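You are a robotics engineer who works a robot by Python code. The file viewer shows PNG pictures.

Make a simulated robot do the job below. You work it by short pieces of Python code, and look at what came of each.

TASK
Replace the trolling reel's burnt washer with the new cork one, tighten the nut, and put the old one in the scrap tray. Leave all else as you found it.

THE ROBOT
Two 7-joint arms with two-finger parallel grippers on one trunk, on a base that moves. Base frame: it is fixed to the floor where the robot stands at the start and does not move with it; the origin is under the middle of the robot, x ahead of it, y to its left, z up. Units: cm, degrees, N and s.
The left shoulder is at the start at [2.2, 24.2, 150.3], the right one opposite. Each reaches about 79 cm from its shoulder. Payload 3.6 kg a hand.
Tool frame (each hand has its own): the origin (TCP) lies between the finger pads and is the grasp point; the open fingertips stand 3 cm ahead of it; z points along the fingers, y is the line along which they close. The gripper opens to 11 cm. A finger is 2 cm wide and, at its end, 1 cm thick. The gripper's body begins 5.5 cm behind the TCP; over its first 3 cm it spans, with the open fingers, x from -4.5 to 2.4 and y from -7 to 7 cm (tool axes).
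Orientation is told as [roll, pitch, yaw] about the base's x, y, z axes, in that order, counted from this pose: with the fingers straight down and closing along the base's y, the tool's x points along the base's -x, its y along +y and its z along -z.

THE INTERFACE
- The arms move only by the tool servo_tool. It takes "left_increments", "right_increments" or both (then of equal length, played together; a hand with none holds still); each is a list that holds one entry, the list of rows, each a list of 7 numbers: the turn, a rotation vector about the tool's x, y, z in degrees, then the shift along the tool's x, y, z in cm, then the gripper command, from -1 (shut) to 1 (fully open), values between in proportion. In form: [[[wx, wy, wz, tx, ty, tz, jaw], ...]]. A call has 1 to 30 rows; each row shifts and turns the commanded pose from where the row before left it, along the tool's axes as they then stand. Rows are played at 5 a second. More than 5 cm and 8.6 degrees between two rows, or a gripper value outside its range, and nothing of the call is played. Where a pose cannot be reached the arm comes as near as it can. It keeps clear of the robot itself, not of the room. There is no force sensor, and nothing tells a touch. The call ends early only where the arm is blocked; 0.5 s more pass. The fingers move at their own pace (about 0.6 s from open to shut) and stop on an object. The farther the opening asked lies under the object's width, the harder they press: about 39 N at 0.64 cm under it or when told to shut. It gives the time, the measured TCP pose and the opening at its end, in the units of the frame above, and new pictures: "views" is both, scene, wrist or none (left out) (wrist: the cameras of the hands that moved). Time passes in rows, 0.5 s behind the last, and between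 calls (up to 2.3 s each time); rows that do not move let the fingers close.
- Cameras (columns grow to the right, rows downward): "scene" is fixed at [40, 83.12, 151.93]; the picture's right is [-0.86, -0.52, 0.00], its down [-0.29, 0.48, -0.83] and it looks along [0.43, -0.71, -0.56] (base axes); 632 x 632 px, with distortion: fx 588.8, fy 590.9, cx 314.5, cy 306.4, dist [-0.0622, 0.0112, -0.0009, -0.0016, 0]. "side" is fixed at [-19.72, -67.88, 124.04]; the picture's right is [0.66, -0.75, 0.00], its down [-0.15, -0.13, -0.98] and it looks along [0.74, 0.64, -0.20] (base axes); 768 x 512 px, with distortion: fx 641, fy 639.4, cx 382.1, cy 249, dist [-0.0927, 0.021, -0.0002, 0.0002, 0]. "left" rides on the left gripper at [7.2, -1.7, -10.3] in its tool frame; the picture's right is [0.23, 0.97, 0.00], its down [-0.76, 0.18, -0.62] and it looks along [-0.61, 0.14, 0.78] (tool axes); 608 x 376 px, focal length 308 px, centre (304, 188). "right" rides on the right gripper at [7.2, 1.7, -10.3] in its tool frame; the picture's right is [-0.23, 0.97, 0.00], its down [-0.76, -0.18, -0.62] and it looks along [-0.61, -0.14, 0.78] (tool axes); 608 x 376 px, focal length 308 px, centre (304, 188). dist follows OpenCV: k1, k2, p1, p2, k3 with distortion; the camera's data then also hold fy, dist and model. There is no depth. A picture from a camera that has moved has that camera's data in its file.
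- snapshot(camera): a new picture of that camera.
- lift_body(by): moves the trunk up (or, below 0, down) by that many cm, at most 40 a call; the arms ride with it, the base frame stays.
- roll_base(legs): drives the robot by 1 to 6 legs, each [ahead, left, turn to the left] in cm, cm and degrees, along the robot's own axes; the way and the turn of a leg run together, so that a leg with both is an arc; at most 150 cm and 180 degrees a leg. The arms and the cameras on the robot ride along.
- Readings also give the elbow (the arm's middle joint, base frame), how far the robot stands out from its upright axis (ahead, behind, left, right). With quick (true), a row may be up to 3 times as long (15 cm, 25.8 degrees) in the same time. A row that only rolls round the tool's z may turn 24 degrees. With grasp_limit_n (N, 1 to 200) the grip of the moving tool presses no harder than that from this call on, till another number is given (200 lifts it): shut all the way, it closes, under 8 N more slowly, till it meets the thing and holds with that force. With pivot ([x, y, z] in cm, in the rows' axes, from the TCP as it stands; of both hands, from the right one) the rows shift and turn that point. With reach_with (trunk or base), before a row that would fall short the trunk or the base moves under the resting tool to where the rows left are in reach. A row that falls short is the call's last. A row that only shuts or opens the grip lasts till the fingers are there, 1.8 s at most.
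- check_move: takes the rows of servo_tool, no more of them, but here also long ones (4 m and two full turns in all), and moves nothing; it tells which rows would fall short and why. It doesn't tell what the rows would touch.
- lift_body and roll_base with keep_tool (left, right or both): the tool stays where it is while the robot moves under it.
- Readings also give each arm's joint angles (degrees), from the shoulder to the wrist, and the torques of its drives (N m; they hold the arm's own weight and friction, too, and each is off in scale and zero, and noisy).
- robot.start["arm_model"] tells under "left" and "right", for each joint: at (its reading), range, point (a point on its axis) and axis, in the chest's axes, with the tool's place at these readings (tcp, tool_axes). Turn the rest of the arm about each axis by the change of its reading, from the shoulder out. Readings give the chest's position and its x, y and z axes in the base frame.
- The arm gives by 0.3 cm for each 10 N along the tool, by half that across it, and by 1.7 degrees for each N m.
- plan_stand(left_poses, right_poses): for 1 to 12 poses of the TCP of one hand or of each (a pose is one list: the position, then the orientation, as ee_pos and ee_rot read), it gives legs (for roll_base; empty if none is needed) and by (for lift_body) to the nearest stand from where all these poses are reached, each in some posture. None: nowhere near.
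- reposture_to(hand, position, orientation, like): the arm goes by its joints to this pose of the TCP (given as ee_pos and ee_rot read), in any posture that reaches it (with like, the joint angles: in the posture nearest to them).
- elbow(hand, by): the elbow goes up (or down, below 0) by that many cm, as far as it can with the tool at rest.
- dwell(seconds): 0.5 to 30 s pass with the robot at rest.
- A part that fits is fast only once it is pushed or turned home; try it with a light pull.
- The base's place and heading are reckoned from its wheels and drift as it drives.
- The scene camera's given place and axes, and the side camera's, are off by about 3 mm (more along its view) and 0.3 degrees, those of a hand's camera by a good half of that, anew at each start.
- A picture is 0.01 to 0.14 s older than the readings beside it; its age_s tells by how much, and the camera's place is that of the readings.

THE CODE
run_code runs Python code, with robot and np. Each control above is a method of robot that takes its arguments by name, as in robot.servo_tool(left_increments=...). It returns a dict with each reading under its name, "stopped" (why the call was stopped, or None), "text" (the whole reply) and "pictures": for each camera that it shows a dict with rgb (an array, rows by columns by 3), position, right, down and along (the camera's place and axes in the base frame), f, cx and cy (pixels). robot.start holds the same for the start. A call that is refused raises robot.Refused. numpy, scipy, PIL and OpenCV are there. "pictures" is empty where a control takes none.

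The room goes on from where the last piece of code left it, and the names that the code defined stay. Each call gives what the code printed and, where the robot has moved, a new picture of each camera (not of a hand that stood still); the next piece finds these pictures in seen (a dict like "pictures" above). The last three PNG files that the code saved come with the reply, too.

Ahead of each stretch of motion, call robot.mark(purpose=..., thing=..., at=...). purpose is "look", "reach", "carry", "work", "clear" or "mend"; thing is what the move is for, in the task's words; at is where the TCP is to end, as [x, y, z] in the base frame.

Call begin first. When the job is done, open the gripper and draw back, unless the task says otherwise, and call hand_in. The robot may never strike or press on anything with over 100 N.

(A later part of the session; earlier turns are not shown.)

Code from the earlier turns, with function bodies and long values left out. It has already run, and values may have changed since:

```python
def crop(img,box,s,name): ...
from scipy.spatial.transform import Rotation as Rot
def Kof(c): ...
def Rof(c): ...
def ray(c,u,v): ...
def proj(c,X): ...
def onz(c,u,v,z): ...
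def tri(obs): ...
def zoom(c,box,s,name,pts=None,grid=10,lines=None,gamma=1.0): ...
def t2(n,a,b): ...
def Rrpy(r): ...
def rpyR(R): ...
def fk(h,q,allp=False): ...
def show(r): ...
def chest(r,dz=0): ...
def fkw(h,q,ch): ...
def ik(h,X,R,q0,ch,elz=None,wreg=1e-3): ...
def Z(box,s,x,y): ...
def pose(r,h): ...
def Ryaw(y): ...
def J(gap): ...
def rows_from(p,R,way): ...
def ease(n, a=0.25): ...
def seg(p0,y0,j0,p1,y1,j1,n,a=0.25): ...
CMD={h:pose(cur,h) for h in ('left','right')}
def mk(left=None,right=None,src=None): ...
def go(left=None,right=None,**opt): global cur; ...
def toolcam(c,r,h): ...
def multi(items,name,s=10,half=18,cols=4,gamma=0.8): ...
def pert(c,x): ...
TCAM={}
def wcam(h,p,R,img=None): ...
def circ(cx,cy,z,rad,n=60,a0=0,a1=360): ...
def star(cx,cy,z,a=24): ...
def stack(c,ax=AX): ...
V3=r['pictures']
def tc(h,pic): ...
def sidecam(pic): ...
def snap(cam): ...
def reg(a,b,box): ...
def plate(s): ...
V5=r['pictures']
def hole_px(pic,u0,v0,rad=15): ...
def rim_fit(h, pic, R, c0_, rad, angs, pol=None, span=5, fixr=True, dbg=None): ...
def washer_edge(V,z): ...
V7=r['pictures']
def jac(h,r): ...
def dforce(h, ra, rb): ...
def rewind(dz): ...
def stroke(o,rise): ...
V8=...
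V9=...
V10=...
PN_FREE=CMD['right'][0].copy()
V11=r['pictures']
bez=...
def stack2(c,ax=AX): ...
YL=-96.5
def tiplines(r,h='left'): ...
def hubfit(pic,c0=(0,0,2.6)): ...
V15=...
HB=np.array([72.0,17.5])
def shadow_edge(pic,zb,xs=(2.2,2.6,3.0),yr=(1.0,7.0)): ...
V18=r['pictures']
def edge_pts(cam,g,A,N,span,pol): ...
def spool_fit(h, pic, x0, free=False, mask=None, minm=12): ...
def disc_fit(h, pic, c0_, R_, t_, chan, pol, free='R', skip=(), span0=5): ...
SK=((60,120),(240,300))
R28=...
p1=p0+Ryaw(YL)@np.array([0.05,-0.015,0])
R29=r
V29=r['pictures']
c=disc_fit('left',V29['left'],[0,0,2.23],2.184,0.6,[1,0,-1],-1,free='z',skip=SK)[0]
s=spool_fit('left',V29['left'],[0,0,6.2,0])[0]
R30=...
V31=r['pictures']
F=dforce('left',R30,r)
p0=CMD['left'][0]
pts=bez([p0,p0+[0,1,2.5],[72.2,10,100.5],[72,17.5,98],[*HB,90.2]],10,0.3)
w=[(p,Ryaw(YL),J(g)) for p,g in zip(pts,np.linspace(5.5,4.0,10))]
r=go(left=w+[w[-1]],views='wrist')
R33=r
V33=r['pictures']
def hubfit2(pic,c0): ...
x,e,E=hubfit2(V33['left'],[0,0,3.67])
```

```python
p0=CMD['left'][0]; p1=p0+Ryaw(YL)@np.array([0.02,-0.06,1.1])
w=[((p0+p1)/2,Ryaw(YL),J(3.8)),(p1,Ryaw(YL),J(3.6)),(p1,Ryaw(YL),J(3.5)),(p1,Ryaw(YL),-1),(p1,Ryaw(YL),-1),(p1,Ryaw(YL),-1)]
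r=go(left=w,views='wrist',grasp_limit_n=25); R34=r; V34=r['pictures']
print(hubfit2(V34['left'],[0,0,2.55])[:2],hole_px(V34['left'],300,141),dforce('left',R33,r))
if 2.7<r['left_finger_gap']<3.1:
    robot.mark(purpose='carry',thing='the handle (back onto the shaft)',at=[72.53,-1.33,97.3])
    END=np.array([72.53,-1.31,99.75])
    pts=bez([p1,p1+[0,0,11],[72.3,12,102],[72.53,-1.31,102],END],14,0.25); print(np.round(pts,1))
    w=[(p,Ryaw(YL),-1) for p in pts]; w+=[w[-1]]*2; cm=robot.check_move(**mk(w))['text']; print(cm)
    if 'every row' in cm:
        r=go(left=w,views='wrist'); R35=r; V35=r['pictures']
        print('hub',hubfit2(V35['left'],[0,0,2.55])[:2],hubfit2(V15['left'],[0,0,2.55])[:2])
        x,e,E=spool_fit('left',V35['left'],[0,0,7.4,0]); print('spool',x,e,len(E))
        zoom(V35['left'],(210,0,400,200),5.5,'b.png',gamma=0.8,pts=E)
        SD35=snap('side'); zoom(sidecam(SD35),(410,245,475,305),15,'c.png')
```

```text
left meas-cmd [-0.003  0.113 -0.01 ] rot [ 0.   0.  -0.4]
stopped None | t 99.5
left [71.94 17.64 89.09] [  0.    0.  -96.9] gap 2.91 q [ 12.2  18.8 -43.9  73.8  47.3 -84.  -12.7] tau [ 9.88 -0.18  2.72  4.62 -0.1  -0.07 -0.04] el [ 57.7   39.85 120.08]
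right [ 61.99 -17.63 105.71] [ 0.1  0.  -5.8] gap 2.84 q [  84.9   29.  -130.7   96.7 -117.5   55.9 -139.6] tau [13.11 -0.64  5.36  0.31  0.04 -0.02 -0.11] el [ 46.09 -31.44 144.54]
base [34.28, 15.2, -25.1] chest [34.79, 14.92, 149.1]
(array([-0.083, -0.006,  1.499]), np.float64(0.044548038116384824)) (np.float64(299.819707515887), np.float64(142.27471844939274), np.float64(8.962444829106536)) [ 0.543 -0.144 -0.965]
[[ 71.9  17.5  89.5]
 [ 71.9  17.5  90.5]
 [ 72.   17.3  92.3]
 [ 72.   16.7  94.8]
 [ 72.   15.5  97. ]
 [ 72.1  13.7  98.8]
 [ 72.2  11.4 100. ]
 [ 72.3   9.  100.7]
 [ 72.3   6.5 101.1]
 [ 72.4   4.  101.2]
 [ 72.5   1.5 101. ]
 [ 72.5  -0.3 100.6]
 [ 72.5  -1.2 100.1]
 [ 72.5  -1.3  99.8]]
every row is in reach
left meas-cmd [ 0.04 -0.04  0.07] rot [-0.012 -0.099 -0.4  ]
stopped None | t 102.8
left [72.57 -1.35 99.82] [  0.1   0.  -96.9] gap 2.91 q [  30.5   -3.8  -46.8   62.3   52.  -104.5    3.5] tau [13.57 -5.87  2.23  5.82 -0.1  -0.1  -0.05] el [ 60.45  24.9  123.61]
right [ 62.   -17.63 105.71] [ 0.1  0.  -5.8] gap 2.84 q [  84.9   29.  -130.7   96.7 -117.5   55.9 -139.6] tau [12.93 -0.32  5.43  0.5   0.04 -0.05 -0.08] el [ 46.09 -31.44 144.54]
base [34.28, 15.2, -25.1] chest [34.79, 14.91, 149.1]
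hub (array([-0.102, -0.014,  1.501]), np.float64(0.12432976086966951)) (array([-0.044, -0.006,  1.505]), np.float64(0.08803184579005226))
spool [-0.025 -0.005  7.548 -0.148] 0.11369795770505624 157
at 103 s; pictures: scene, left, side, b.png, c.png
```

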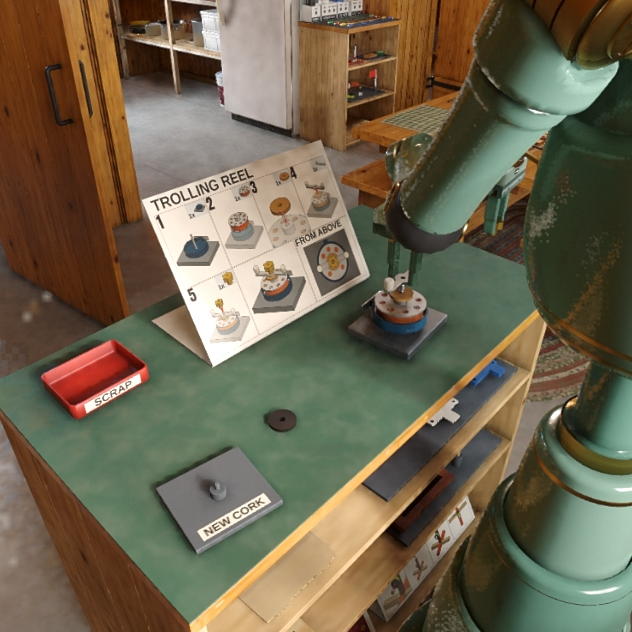

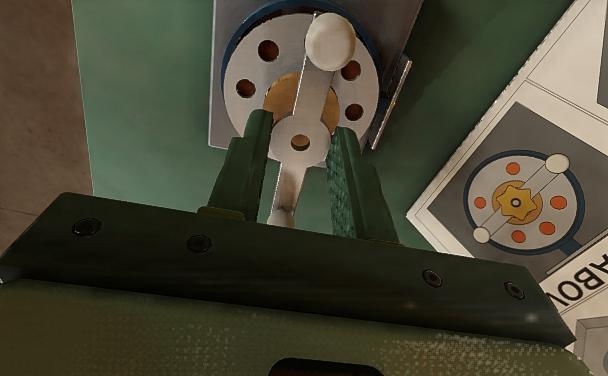

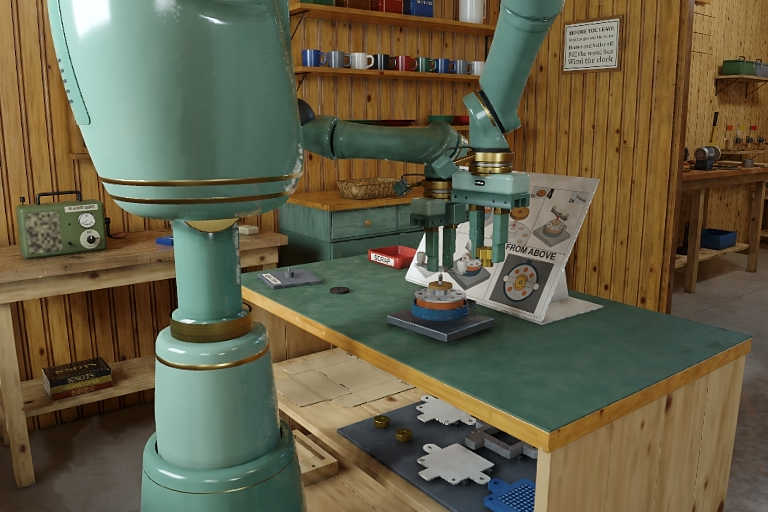

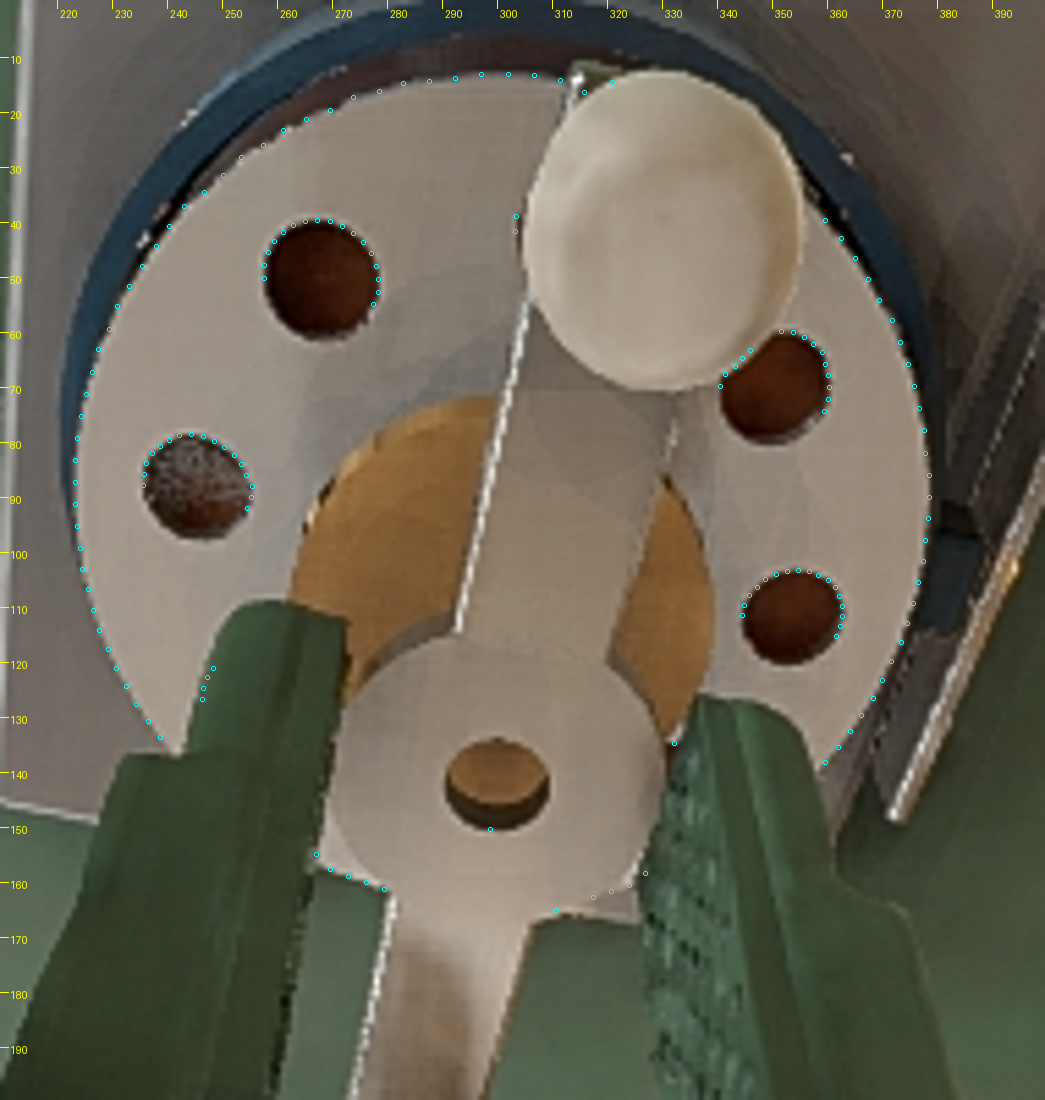

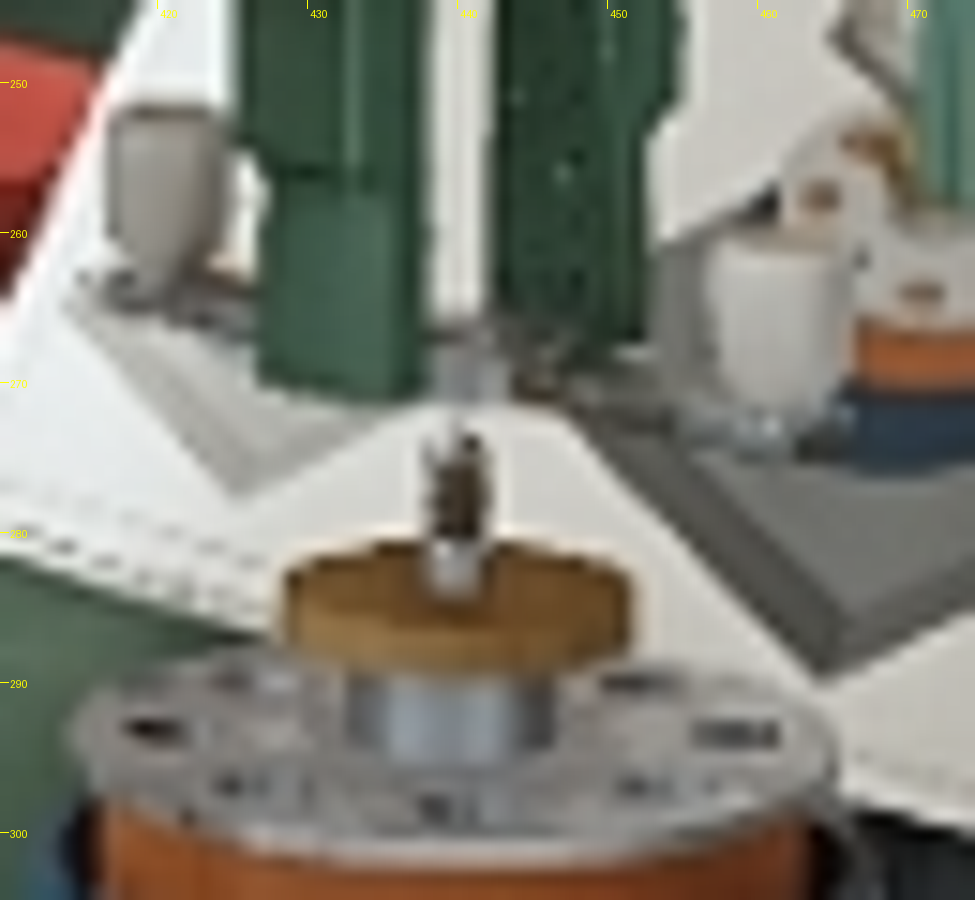

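```python
p0=CMD['left'][0]; p1=p0+Ryaw(YL)@np.array([0.055,0.0,0])
r=go(left=[(p1+[0,0,-z],Ryaw(YL),-1) for z in (0.35,0.65,0.9,1.1)],views='wrist'); R36=r; V36=r['pictures']
F=dforce('left',R35,r); s=spool_fit('left',V36['left'],[0,0,6.4,0])[0]
print('F',F,'hub',hubfit2(V36['left'],[0,0,2.55])[0],'spool',s)
zoom(V36['left'],(230,70,380,200),7,'a.png',gamma=0.9)
if F[2]>-3 and s[2]<6.55:
    p2=p1+Ryaw(YL)@np.array([0.5*(s[0]+0.085),0.5*(s[1]+0.01),0]); tot=1.1+s[2]-4.97
    r=go(left=[(p2+[0,0,-z],Ryaw(YL),-1) for z in (1.5,1.95,tot-.2,tot,tot+.13)],views='wrist'); R37=r; V37=r['pictures']
    print('F',dforce('left',R36,r),'hub',hubfit2(V37['left'],[0,0,2.55])[0],'spool',spool_fit('left',V37['left'],[0,0,4.97,0])[0])
    zoom(V37['left'],(230,60,390,200),7,'b.png',gamma=0.8)
    SD37=snap('side'); zoom(sidecam(SD37),(410,255,475,305),17,'c.png')
```

```text
left meas-cmd [-0.056  0.005 -0.05 ] rot [-0.012 -0.099 -0.4  ]
stopped None | t 103.9
left [72.48 -1.25 98.6 ] [  0.1   0.  -96.9] gap 2.91 q [  30.9   -4.2  -47.6   59.1   50.7 -100.8    1.6] tau [14.08 -6.32  2.14  5.76 -0.12 -0.09 -0.03] el [ 60.86  24.76 123.54]
right [ 62.   -17.63 105.71] [ 0.1  0.  -5.8] gap 2.84 q [  84.9   29.  -130.7   96.8 -117.5   55.9 -139.6] tau [12.94 -1.13  5.71  0.39  0.09 -0.01 -0.13] el [ 46.09 -31.44 144.54]
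base [34.28, 15.2, -25.1] chest [34.8, 14.91, 149.1]
F [ 0.13  -0.175  0.605] hub [-0.099 -0.009  1.503] spool [-0.052 -0.054  6.332 -0.273]
left meas-cmd [ 0.044 -0.063  0.052] rot [-0.111 -0.088 -0.4  ]
stopped None | t 105.1
left [72.56 -1.3  97.21] [  0.1  -0.1 -96.9] gap 2.91 q [ 31.3  -4.7 -48.4  55.4  49.2 -96.6  -0.5] tau [12.67 -5.59  1.57  4.96 -0.13 -0.11 -0.03] el [ 60.23  24.03 123.97]
right [ 62.   -17.63 105.71] [ 0.1  0.  -5.8] gap 2.84 q [  84.9   29.  -130.7   96.7 -117.5   55.9 -139.6] tau [12.72 -0.7   5.72  0.37  0.11 -0.07 -0.14] el [ 46.09 -31.44 144.54]
base [34.28, 15.2, -25.1] chest [34.79, 14.91, 149.11]
F [-0.063  0.128 -3.346] hub [-0.084 -0.004  1.499] spool [-0.038 -0.016  4.981 -0.191]
at 105 s; pictures: scene, left, side, a.png, b.png, c.png
```

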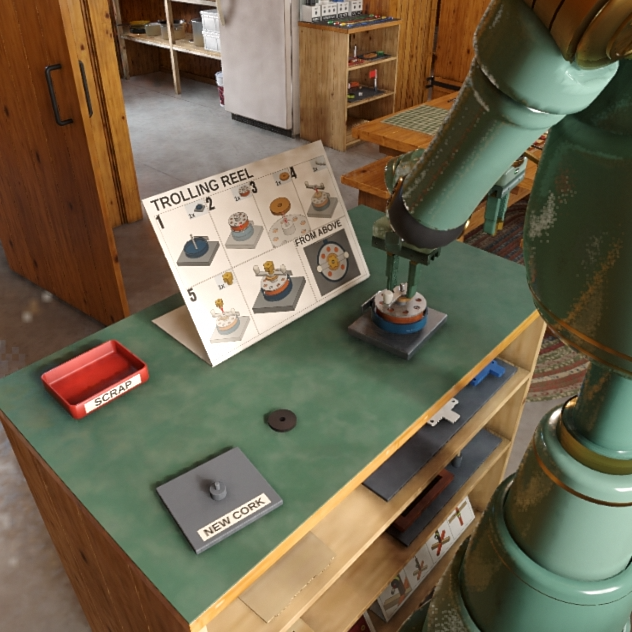

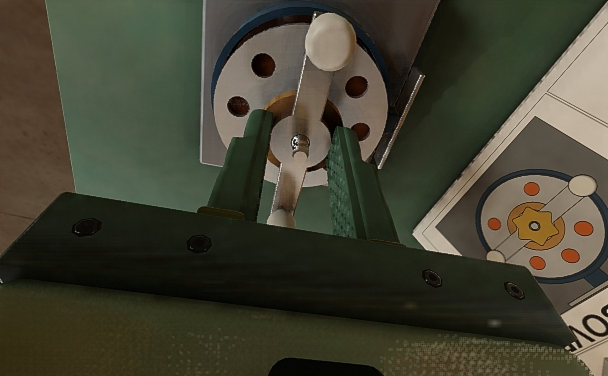

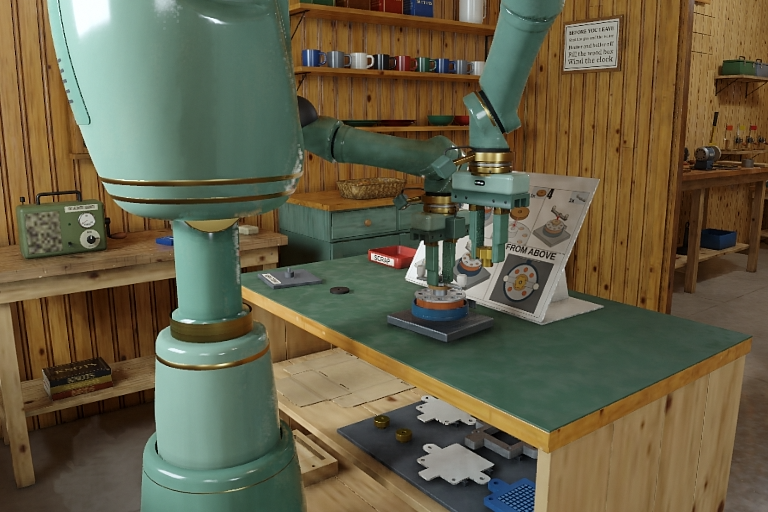

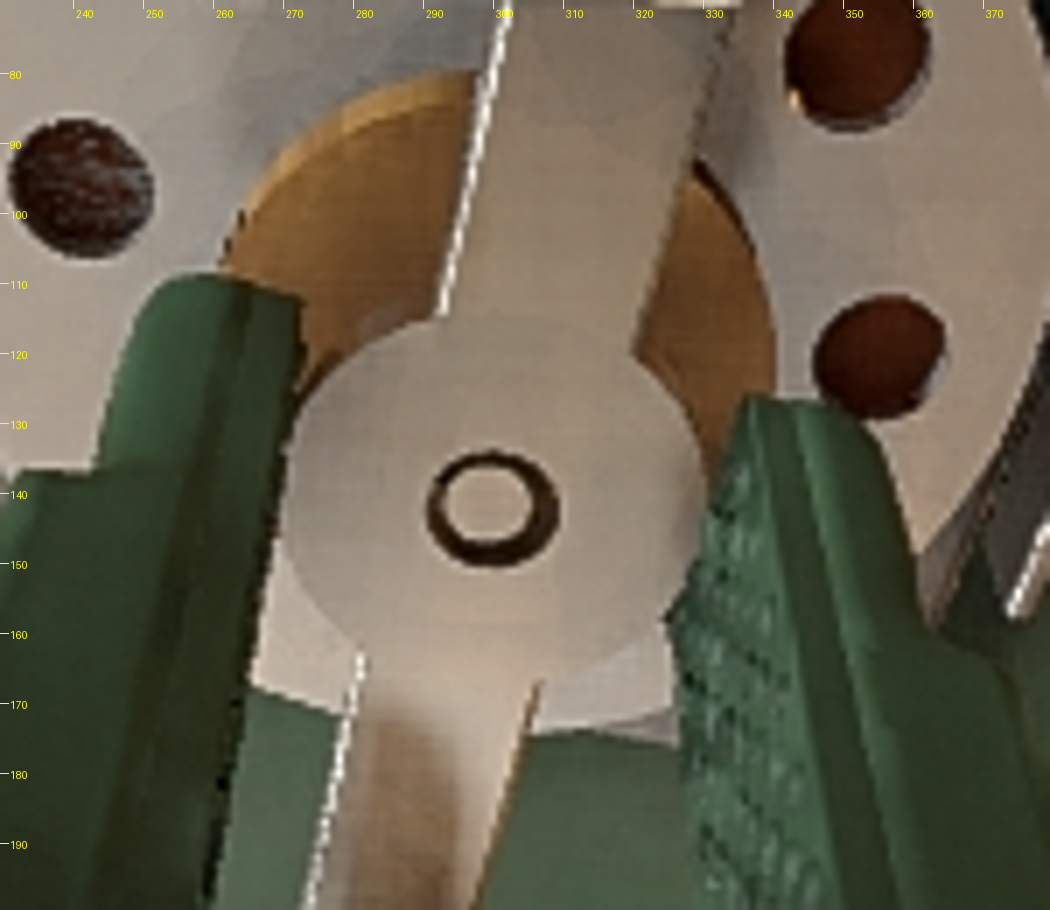

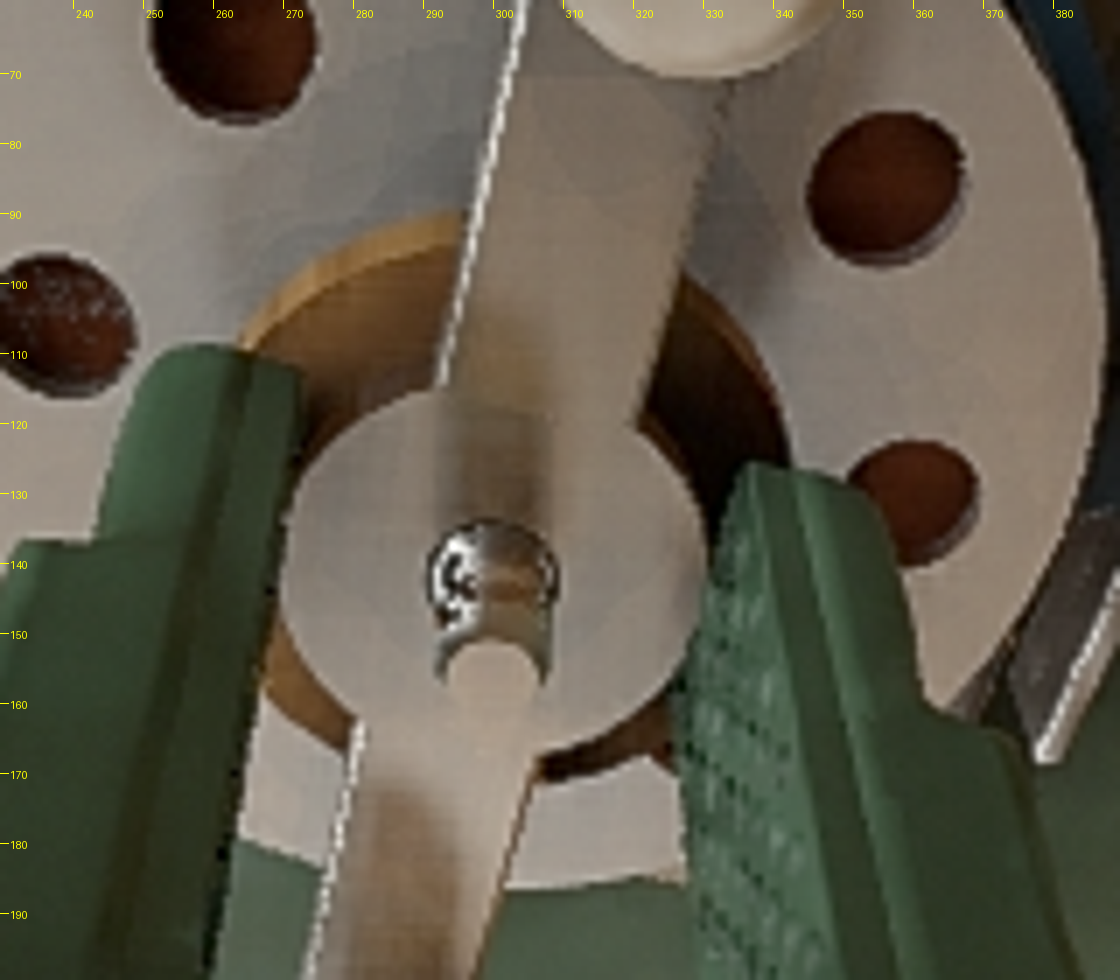

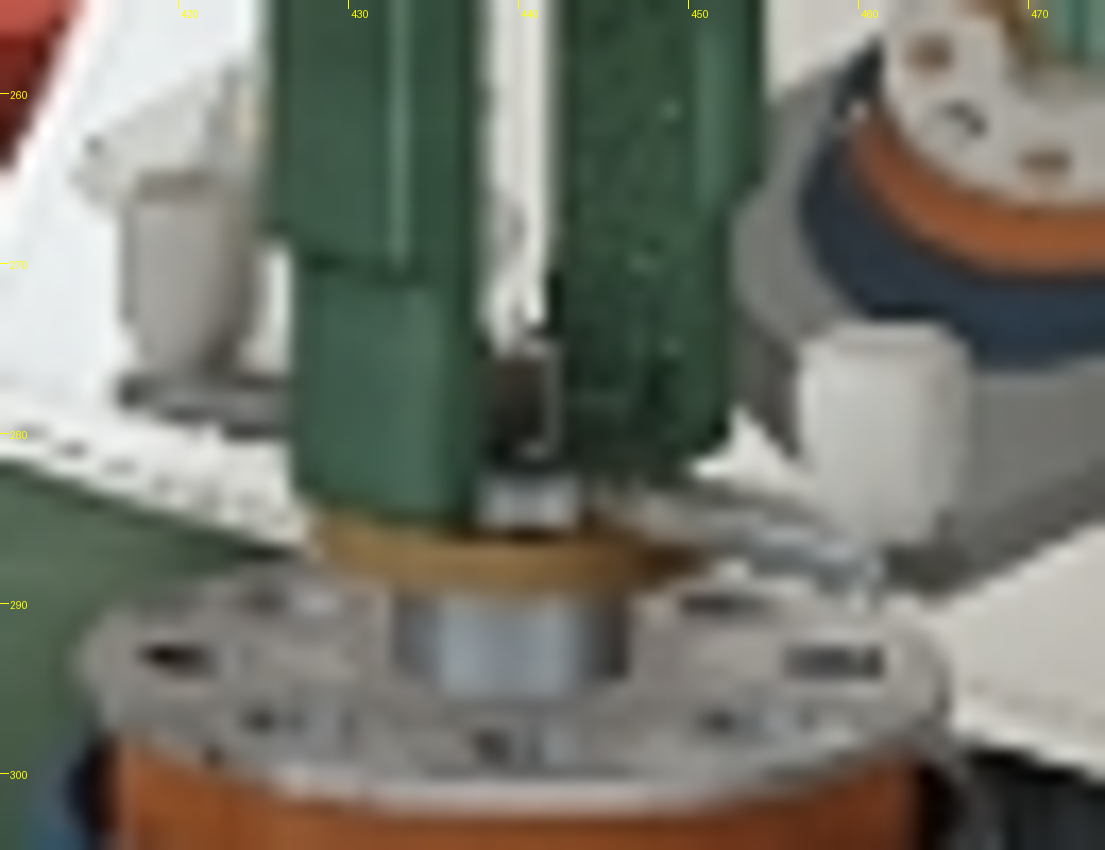

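```python
from scipy.spatial.transform import Slerp
def slerp(Ra,Rb,s): return Slerp([0,1],Rot.from_matrix([Ra,Rb]))(float(np.clip(s,0,1))).as_matrix()
for nm,V,z0 in (('3',V3,6.3),('5',V5,6.45),('7',V7,6.6),('8',V8,6.7),('9',V9,6.8),('10',V10,7.1),('11',V11,7.5)):
    print(nm,spool_fit('right',V['right'],[0,0,z0,0])[:2],np.round(hole_px(V['right'],306,156),2))
RT=Rrpy([0,-25,-8]); HOV=np.array([77.3,30.1,109.5])
p0=CMD['left'][0]
wL=[(p0+[0,0,.12],Ryaw(YL),J(3.6)),(p0+[0,0,.25],Ryaw(YL),J(4.2)),(p0+[0,0,1.2],Ryaw(YL),J(4.4)),(p0+[0,0,2.8],Ryaw(YL),J(4.6))]
n=16; pts=bez([p0+[0,0,2.8],p0+[0,1,8],[75,18,108],HOV],n,0.15); ss=ease(n,0.2)
wL+=[(p,slerp(Ryaw(YL),RT,s),J(4.6+1.2*s)) for p,s in zip(pts,ss)]
pr=CMD['right'][0]; PN=np.array([PN_FREE[0],PN_FREE[1],100.7])
wR=[(pr,Ryaw(-6),-1)]*10+[(p,Ryaw(-6),-1) for p in bez([pr,[72.55,-1.38,105.5],PN],11,0.25)]; wR+=[wR[-1]]*2
kw=mk(wL,wR); print(np.round(np.linalg.norm(np.array(kw['left_increments'][0])[:,:3],axis=1),1)); print(robot.check_move(**kw)['text'])
for a,b_ in zip(wL+[wL[-1]]*3,wR): print(np.round(a[0],1),np.round(b_[0],1),round(np.linalg.norm((a[0]-b_[0])[:2]),1))
```

```text
3 (array([-0.008, -0.103,  6.281,  0.643]), np.float64(0.2243522380474426)) [305.1  157.02   8.94]
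5 (array([-0.025, -0.004,  6.393,  0.537]), np.float64(0.1629114793590332)) [306.74 156.33   8.56]
7 (array([-0.005,  0.001,  6.497,  0.354]), np.float64(0.20318353714521442)) [306.85 155.87   8.76]
8 (array([ 0.038, -0.016,  6.573,  0.229]), np.float64(0.18490648704920626)) [306.72 155.39   8.89]
9 (array([ 0.057, -0.006,  6.614,  0.568]), np.float64(0.18676059562098213)) [306.62 155.72   8.93]
10 (array([0.035, 0.018, 6.929, 0.518]), np.float64(0.17717481148895656)) [306.64 155.34   8.87]
11 (array([0.019, 0.022, 7.35 , 0.483]), np.float64(0.16288883049070152)) [306.63 155.31   8.88]
[0.  0.  0.  0.  1.1 3.3 5.6 7.1 7.1 7.1 7.1 7.1 7.1 7.1 7.1 7.1 7.1 5.6 3.3 1.1 0.  0.  0. ]
every row is in reach
[72.5 -1.2 97.3] [ 62.  -17.5 106. ] 19.4
[72.5 -1.2 97.4] [ 62.  -17.5 106. ] 19.4
[72.5 -1.2 98.4] [ 62.  -17.5 106. ] 19.4
[ 72.5  -1.2 100. ] [ 62.  -17.5 106. ] 19.4
[ 72.5  -1.1 100.5] [ 62.  -17.5 106. ] 19.5
[ 72.6  -0.2 101.7] [ 62.  -17.5 106. ] 20.3
[ 72.9   1.8 103.1] [ 62.  -17.5 106. ] 22.2
[ 73.2   4.1 104.2] [ 62.  -17.5 106. ] 24.3
[ 73.5   6.4 105. ] [ 62.  -17.5 106. ] 26.5
[ 73.8   8.7 105.7] [ 62.  -17.5 106. ] 28.8
[ 74.2  11.1 106.3] [ 62.3 -17.1 106. ] 30.7
[ 74.5  13.5 106.9] [ 63.  -16.  105.9] 31.7
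[ 74.9  15.9 107.4] [ 64.3 -14.  105.8] 31.8
[ 75.3  18.4 107.8] [ 65.7 -11.9 105.6] 31.7
[ 75.7  20.8 108.2] [ 67.1  -9.8 105.4] 31.8
[ 76.1  23.2 108.6] [ 68.4  -7.7 105. ] 31.8
[ 76.5  25.6 108.9] [ 69.8  -5.6 104.5] 31.9
[ 76.9  28.1 109.2] [ 71.1  -3.6 103.7] 32.2
[ 77.2  29.6 109.4] [ 72.2  -2.  102.4] 32.0
[ 77.3  30.1 109.5] [ 72.5  -1.4 101.2] 31.9
[ 77.3  30.1 109.5] [ 72.5  -1.4 100.7] 31.8
[ 77.3  30.1 109.5] [ 72.5  -1.4 100.7] 31.8
[ 77.3  30.1 109.5] [ 72.5  -1.4 100.7] 31.8
at 105 s; pictures: scene, side
```

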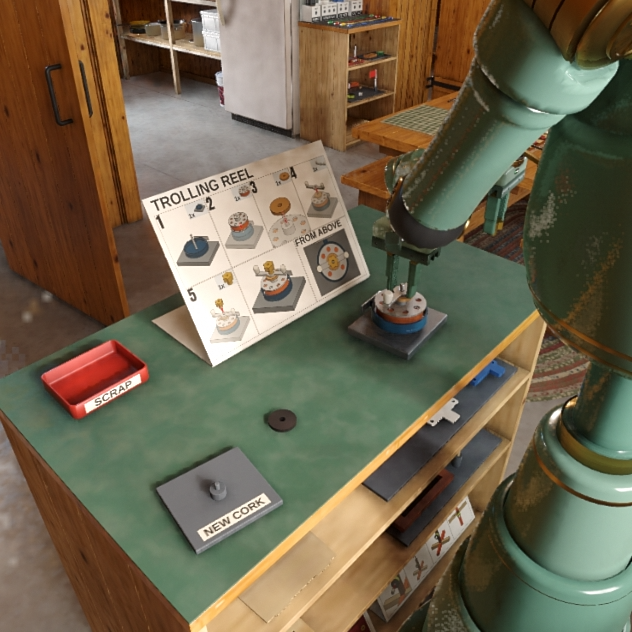

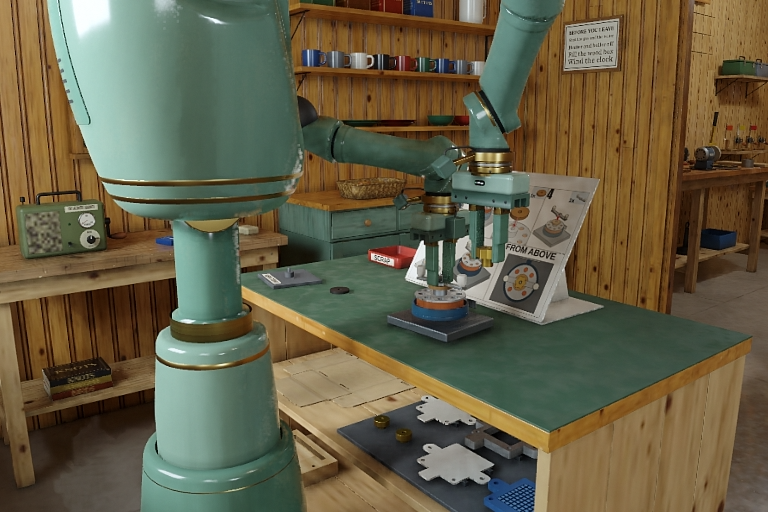

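```python
robot.mark(purpose='carry',thing='the nut (back onto the shaft; the left hand lets go of the handle)',at=[72.55,-1.38,99.1])
r=go(wL,wR,views='wrist'); R38=r; V38=r['pictures']
x,e,E=spool_fit('right',V38['right'],[0,0,8.25,0.5]); print('spool',x,e,len(E),hole_px(V38['right'],306,156))
zoom(V38['right'],(190,0,430,210),5,'a.png',gamma=0.8,pts=E)
SD38=snap('side'); zoom(sidecam(SD38),(410,245,475,305),15,'b.png'); plate(SD38)
```

```text
left meas-cmd [0.06 0.09 0.  ] rot [ 0.152 -0.223  0.185]
right meas-cmd [-0.168  0.124 -0.02 ] rot [ 0.099 -0.01   0.2  ]
stopped None | t 109.9
left [ 77.36  30.19 109.5 ] [  0.2 -25.2  -7.9] gap 5.71 q [ -15.5   21.1   -1.3  126.8   41.  -104.6   62.4] tau [ 5.07  2.65  2.4   5.73 -0.3   0.04 -0.05] el [ 46.61  48.37 120.23]
right [ 72.38  -1.26 100.68] [ 0.1  0.  -5.8] gap 2.84 q [  70.5   -4.5 -123.9   58.8 -108.7   61.6 -145.6] tau [13.44 -3.38  5.07 -0.36  0.03 -0.04 -0.05] el [ 54.05 -15.28 136.83]
base [34.28, 15.2, -25.1] chest [34.79, 14.95, 149.08]
spool [-0.074 -0.038  8.169  0.539] 0.19275612212541904 152 (np.float64(306.59983381227715), np.float64(155.32581449295432), np.float64(8.902607348918682))
plate shift px (array([ 0.5  , -0.003], dtype=float32), 0.907) (array([0.406, 0.108], dtype=float32), 0.98) (array([0.153, 0.039], dtype=float32), 0.986) card (array([ 0.024, -0.031], dtype=float32), 0.963)
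at 110 s; pictures: scene, right, left, side, a.png, b.png
```

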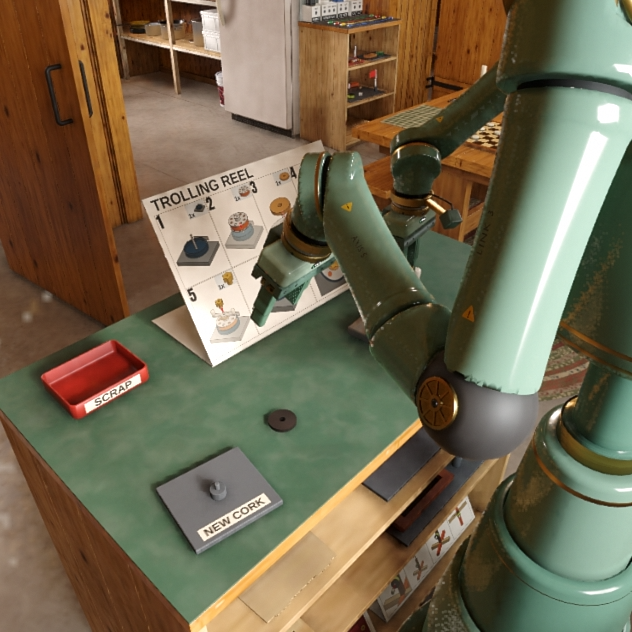

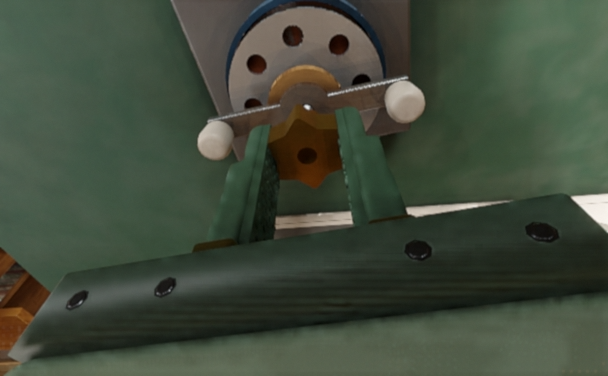

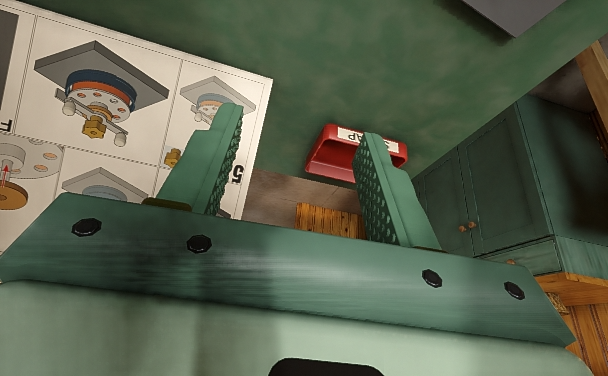

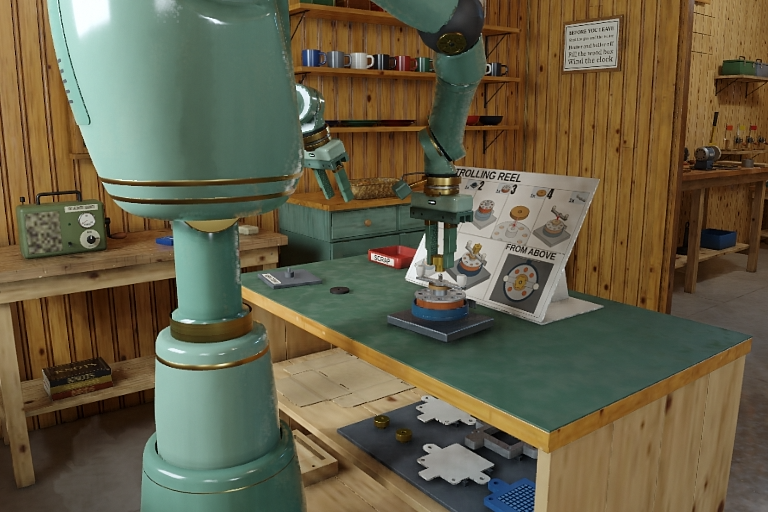

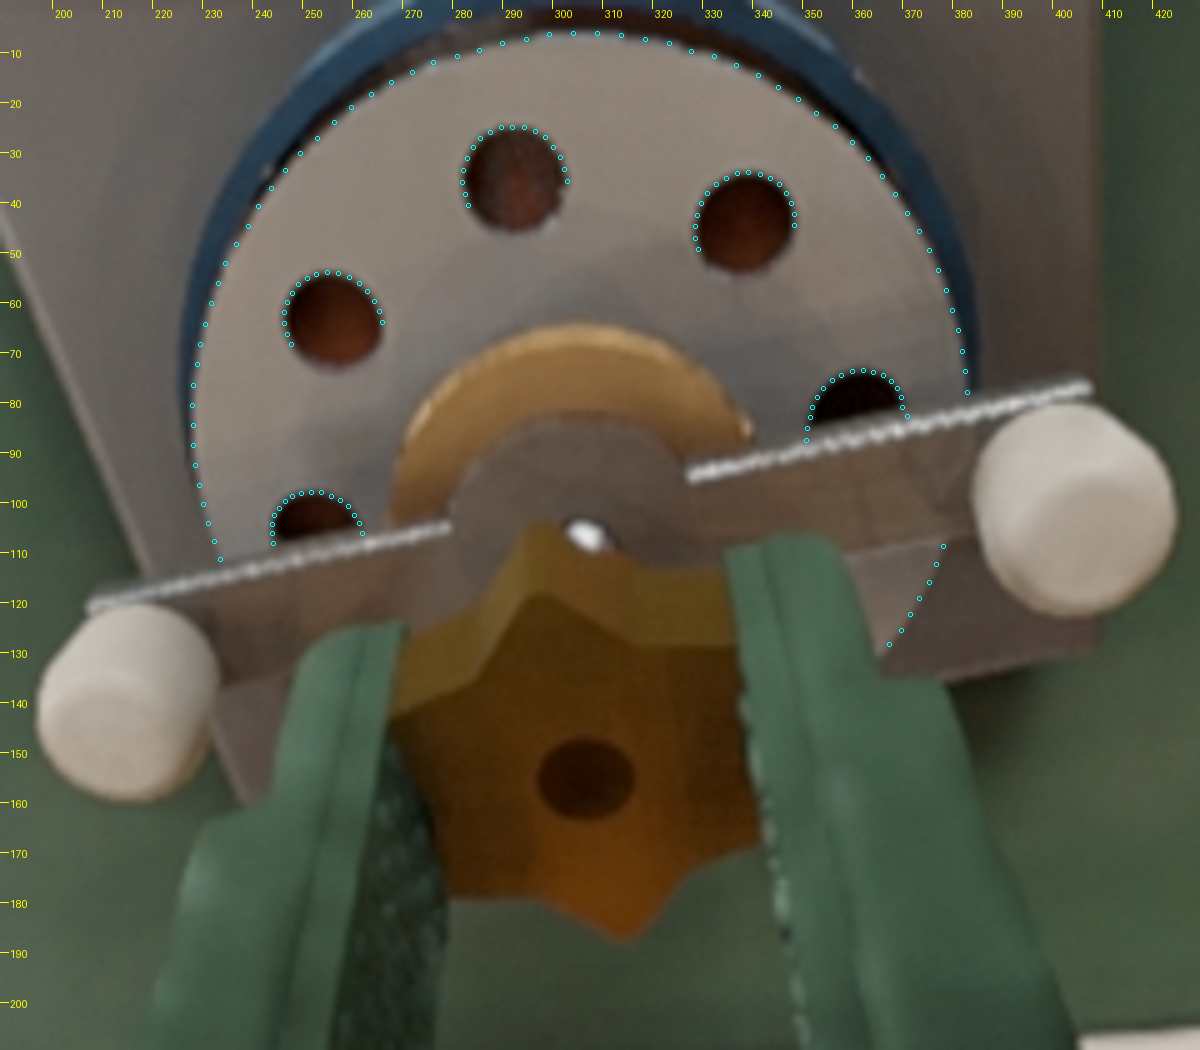

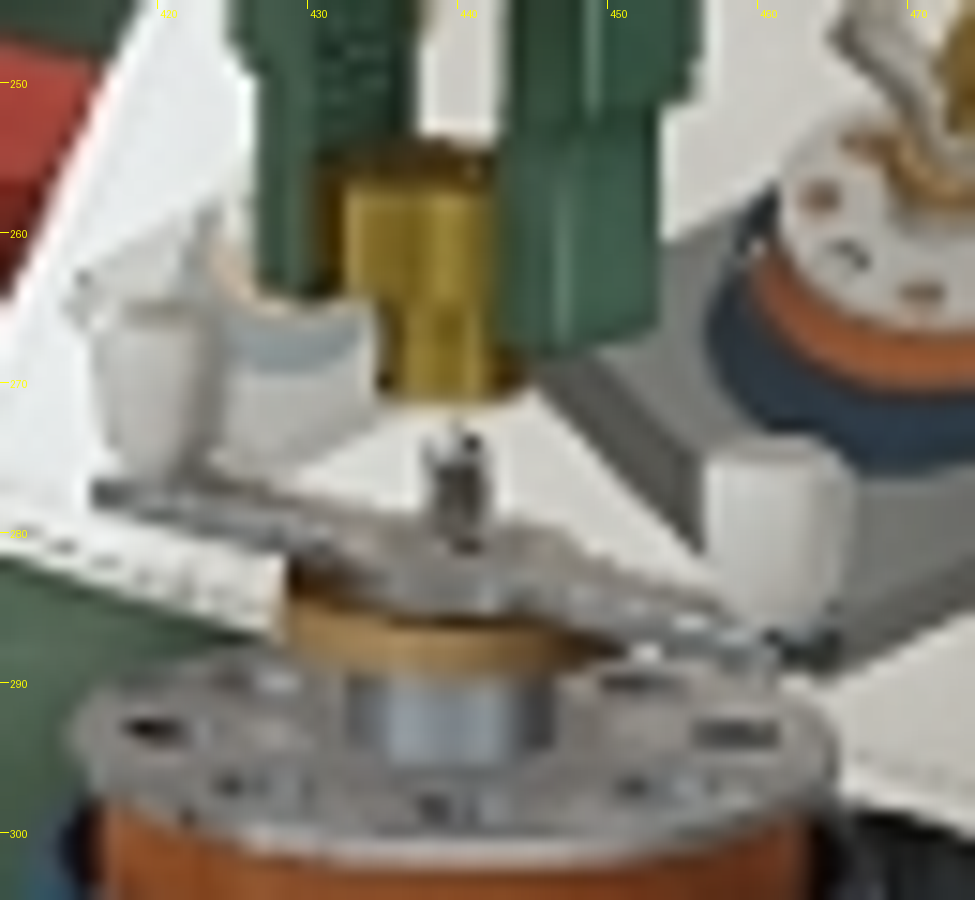

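```python
p0=CMD['right'][0]; p1=p0+Ryaw(-6)@np.array([-0.09,-0.055,0])
r=go(right=[(p1+[0,0,-z],Ryaw(-6),-1) for z in (0.1,0.25)],views='wrist'); R39=r
s=spool_fit('right',r['pictures']['right'],[0,0,7.9,0.5])[0]; print('spool',s)
p1=p1+Ryaw(-6)@np.array([0.8*(s[0]-0.025),0.8*(s[1]-0.02),0])
r=go(right=[(p1+[0,0,-z],Ryaw(-6),-1) for z in (0.4,0.6,0.85)],views='wrist'); R40=r; V40=r['pictures']
s=spool_fit('right',V40['right'],[0,0,7.35,0.5])[0]; F=dforce('right',R39,r); print('spool',s,'F',F,hole_px(V40['right'],306,156))
if F[2]>-3.5 and s[2]<7.48:
    p2=p1+Ryaw(-6)@np.array([0.6*(s[0]-0.025),0.6*(s[1]-0.02),0]); tot=0.85+s[2]-6.72
    r=go(right=[(p2+[0,0,-z],Ryaw(-6),-1) for z in (1.1,tot-.1,tot+.12)],views='wrist'); R41=r; V41=r['pictures']
    print('spool',spool_fit('right',V41['right'],[0,0,6.75,0.5])[0],'F',dforce('right',R40,r),hole_px(V41['right'],306,156))
SD41=snap('side'); zoom(sidecam(SD41),(410,250,475,305),15,'b.png'); plate(SD41)
```

```text
right meas-cmd [-0.022  0.079 -0.22 ] rot [0.11  0.089 0.2  ]
stopped None | t 110.6
left [ 77.37  30.17 109.5 ] [  0.2 -25.2  -8. ] gap 5.71 q [ -15.5   21.1   -1.3  126.8   41.  -104.7   62.4] tau [ 4.88  2.88  2.57  5.7  -0.26  0.11 -0.06] el [ 46.61  48.37 120.23]
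right [ 72.61  -1.37 100.23] [ 0.1  0.1 -5.8] gap 2.84 q [  70.    -4.8 -123.9   57.7 -108.4   61.5 -146.4] tau [13.64 -3.61  4.93 -0.05  0.03 -0.12 -0.04] el [ 53.94 -15.16 136.96]
base [34.28, 15.2, -25.1] chest [34.79, 14.94, 149.08]
spool [0.054 0.065 7.889 0.537]
right meas-cmd [-0.213  0.13  -0.17 ] rot [ 0.089 -0.11   0.2  ]
stopped None | t 111.7
left [ 77.38  30.16 109.5 ] [  0.2 -25.2  -7.9] gap 5.71 q [ -15.5   21.1   -1.3  126.8   41.  -104.6   62.4] tau [ 4.82  2.91  2.49  5.84 -0.27  0.12 -0.06] el [ 46.61  48.37 120.23]
right [72.4  -1.28 99.68] [ 0.1 -0.1 -5.8] gap 2.84 q [  69.2   -5.2 -124.1   56.7 -108.6   61.  -146.4] tau [12.29 -3.94  4.55 -0.09  0.31  0.16 -0.08] el [ 54.23 -15.06 136.42]
base [34.28, 15.2, -25.1] chest [34.81, 14.93, 149.08]
spool [ 0.006 -0.024  7.363  0.484] F [-1.918  0.257 -0.822] (np.float64(306.60168532452434), np.float64(155.23146448889702), np.float64(8.879165014529738))
right meas-cmd [-0.111  0.138  0.043] rot [ 0.189 -0.12   0.2  ]
stopped None | t 112.6
left [ 77.33  30.2  109.51] [  0.2 -25.2  -7.9] gap 5.71 q [ -15.5   21.1   -1.3  126.8   41.  -104.6   62.4] tau [ 4.88  2.87  2.41  5.58 -0.29  0.17 -0.06] el [ 46.61  48.37 120.23]
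right [72.51 -1.3  99.13] [ 0.2 -0.1 -5.8] gap 2.84 q [  68.    -5.7 -124.    54.6 -108.2   60.6 -147.7] tau [11.66 -3.02  3.24 -0.35  0.27  0.41 -0.16] el [ 53.75 -14.64 135.94]
base [34.28, 15.2, -25.1] chest [34.73, 14.9, 149.09]
spool [ 0.071 -0.012  6.741  0.459] F [-1.003 -1.491 -1.676] (np.float64(306.6305573256213), np.float64(155.27078737970362), np.float64(8.863098554360127))
plate shift px (array([0.569, 0.038], dtype=float32), 0.868) (array([0.38 , 0.114], dtype=float32), 0.979) (array([0.145, 0.028], dtype=float32), 0.989) card (array([-0.024, -0.021], dtype=float32), 0.963)
at 113 s; pictures: scene, right, side, b.png
```

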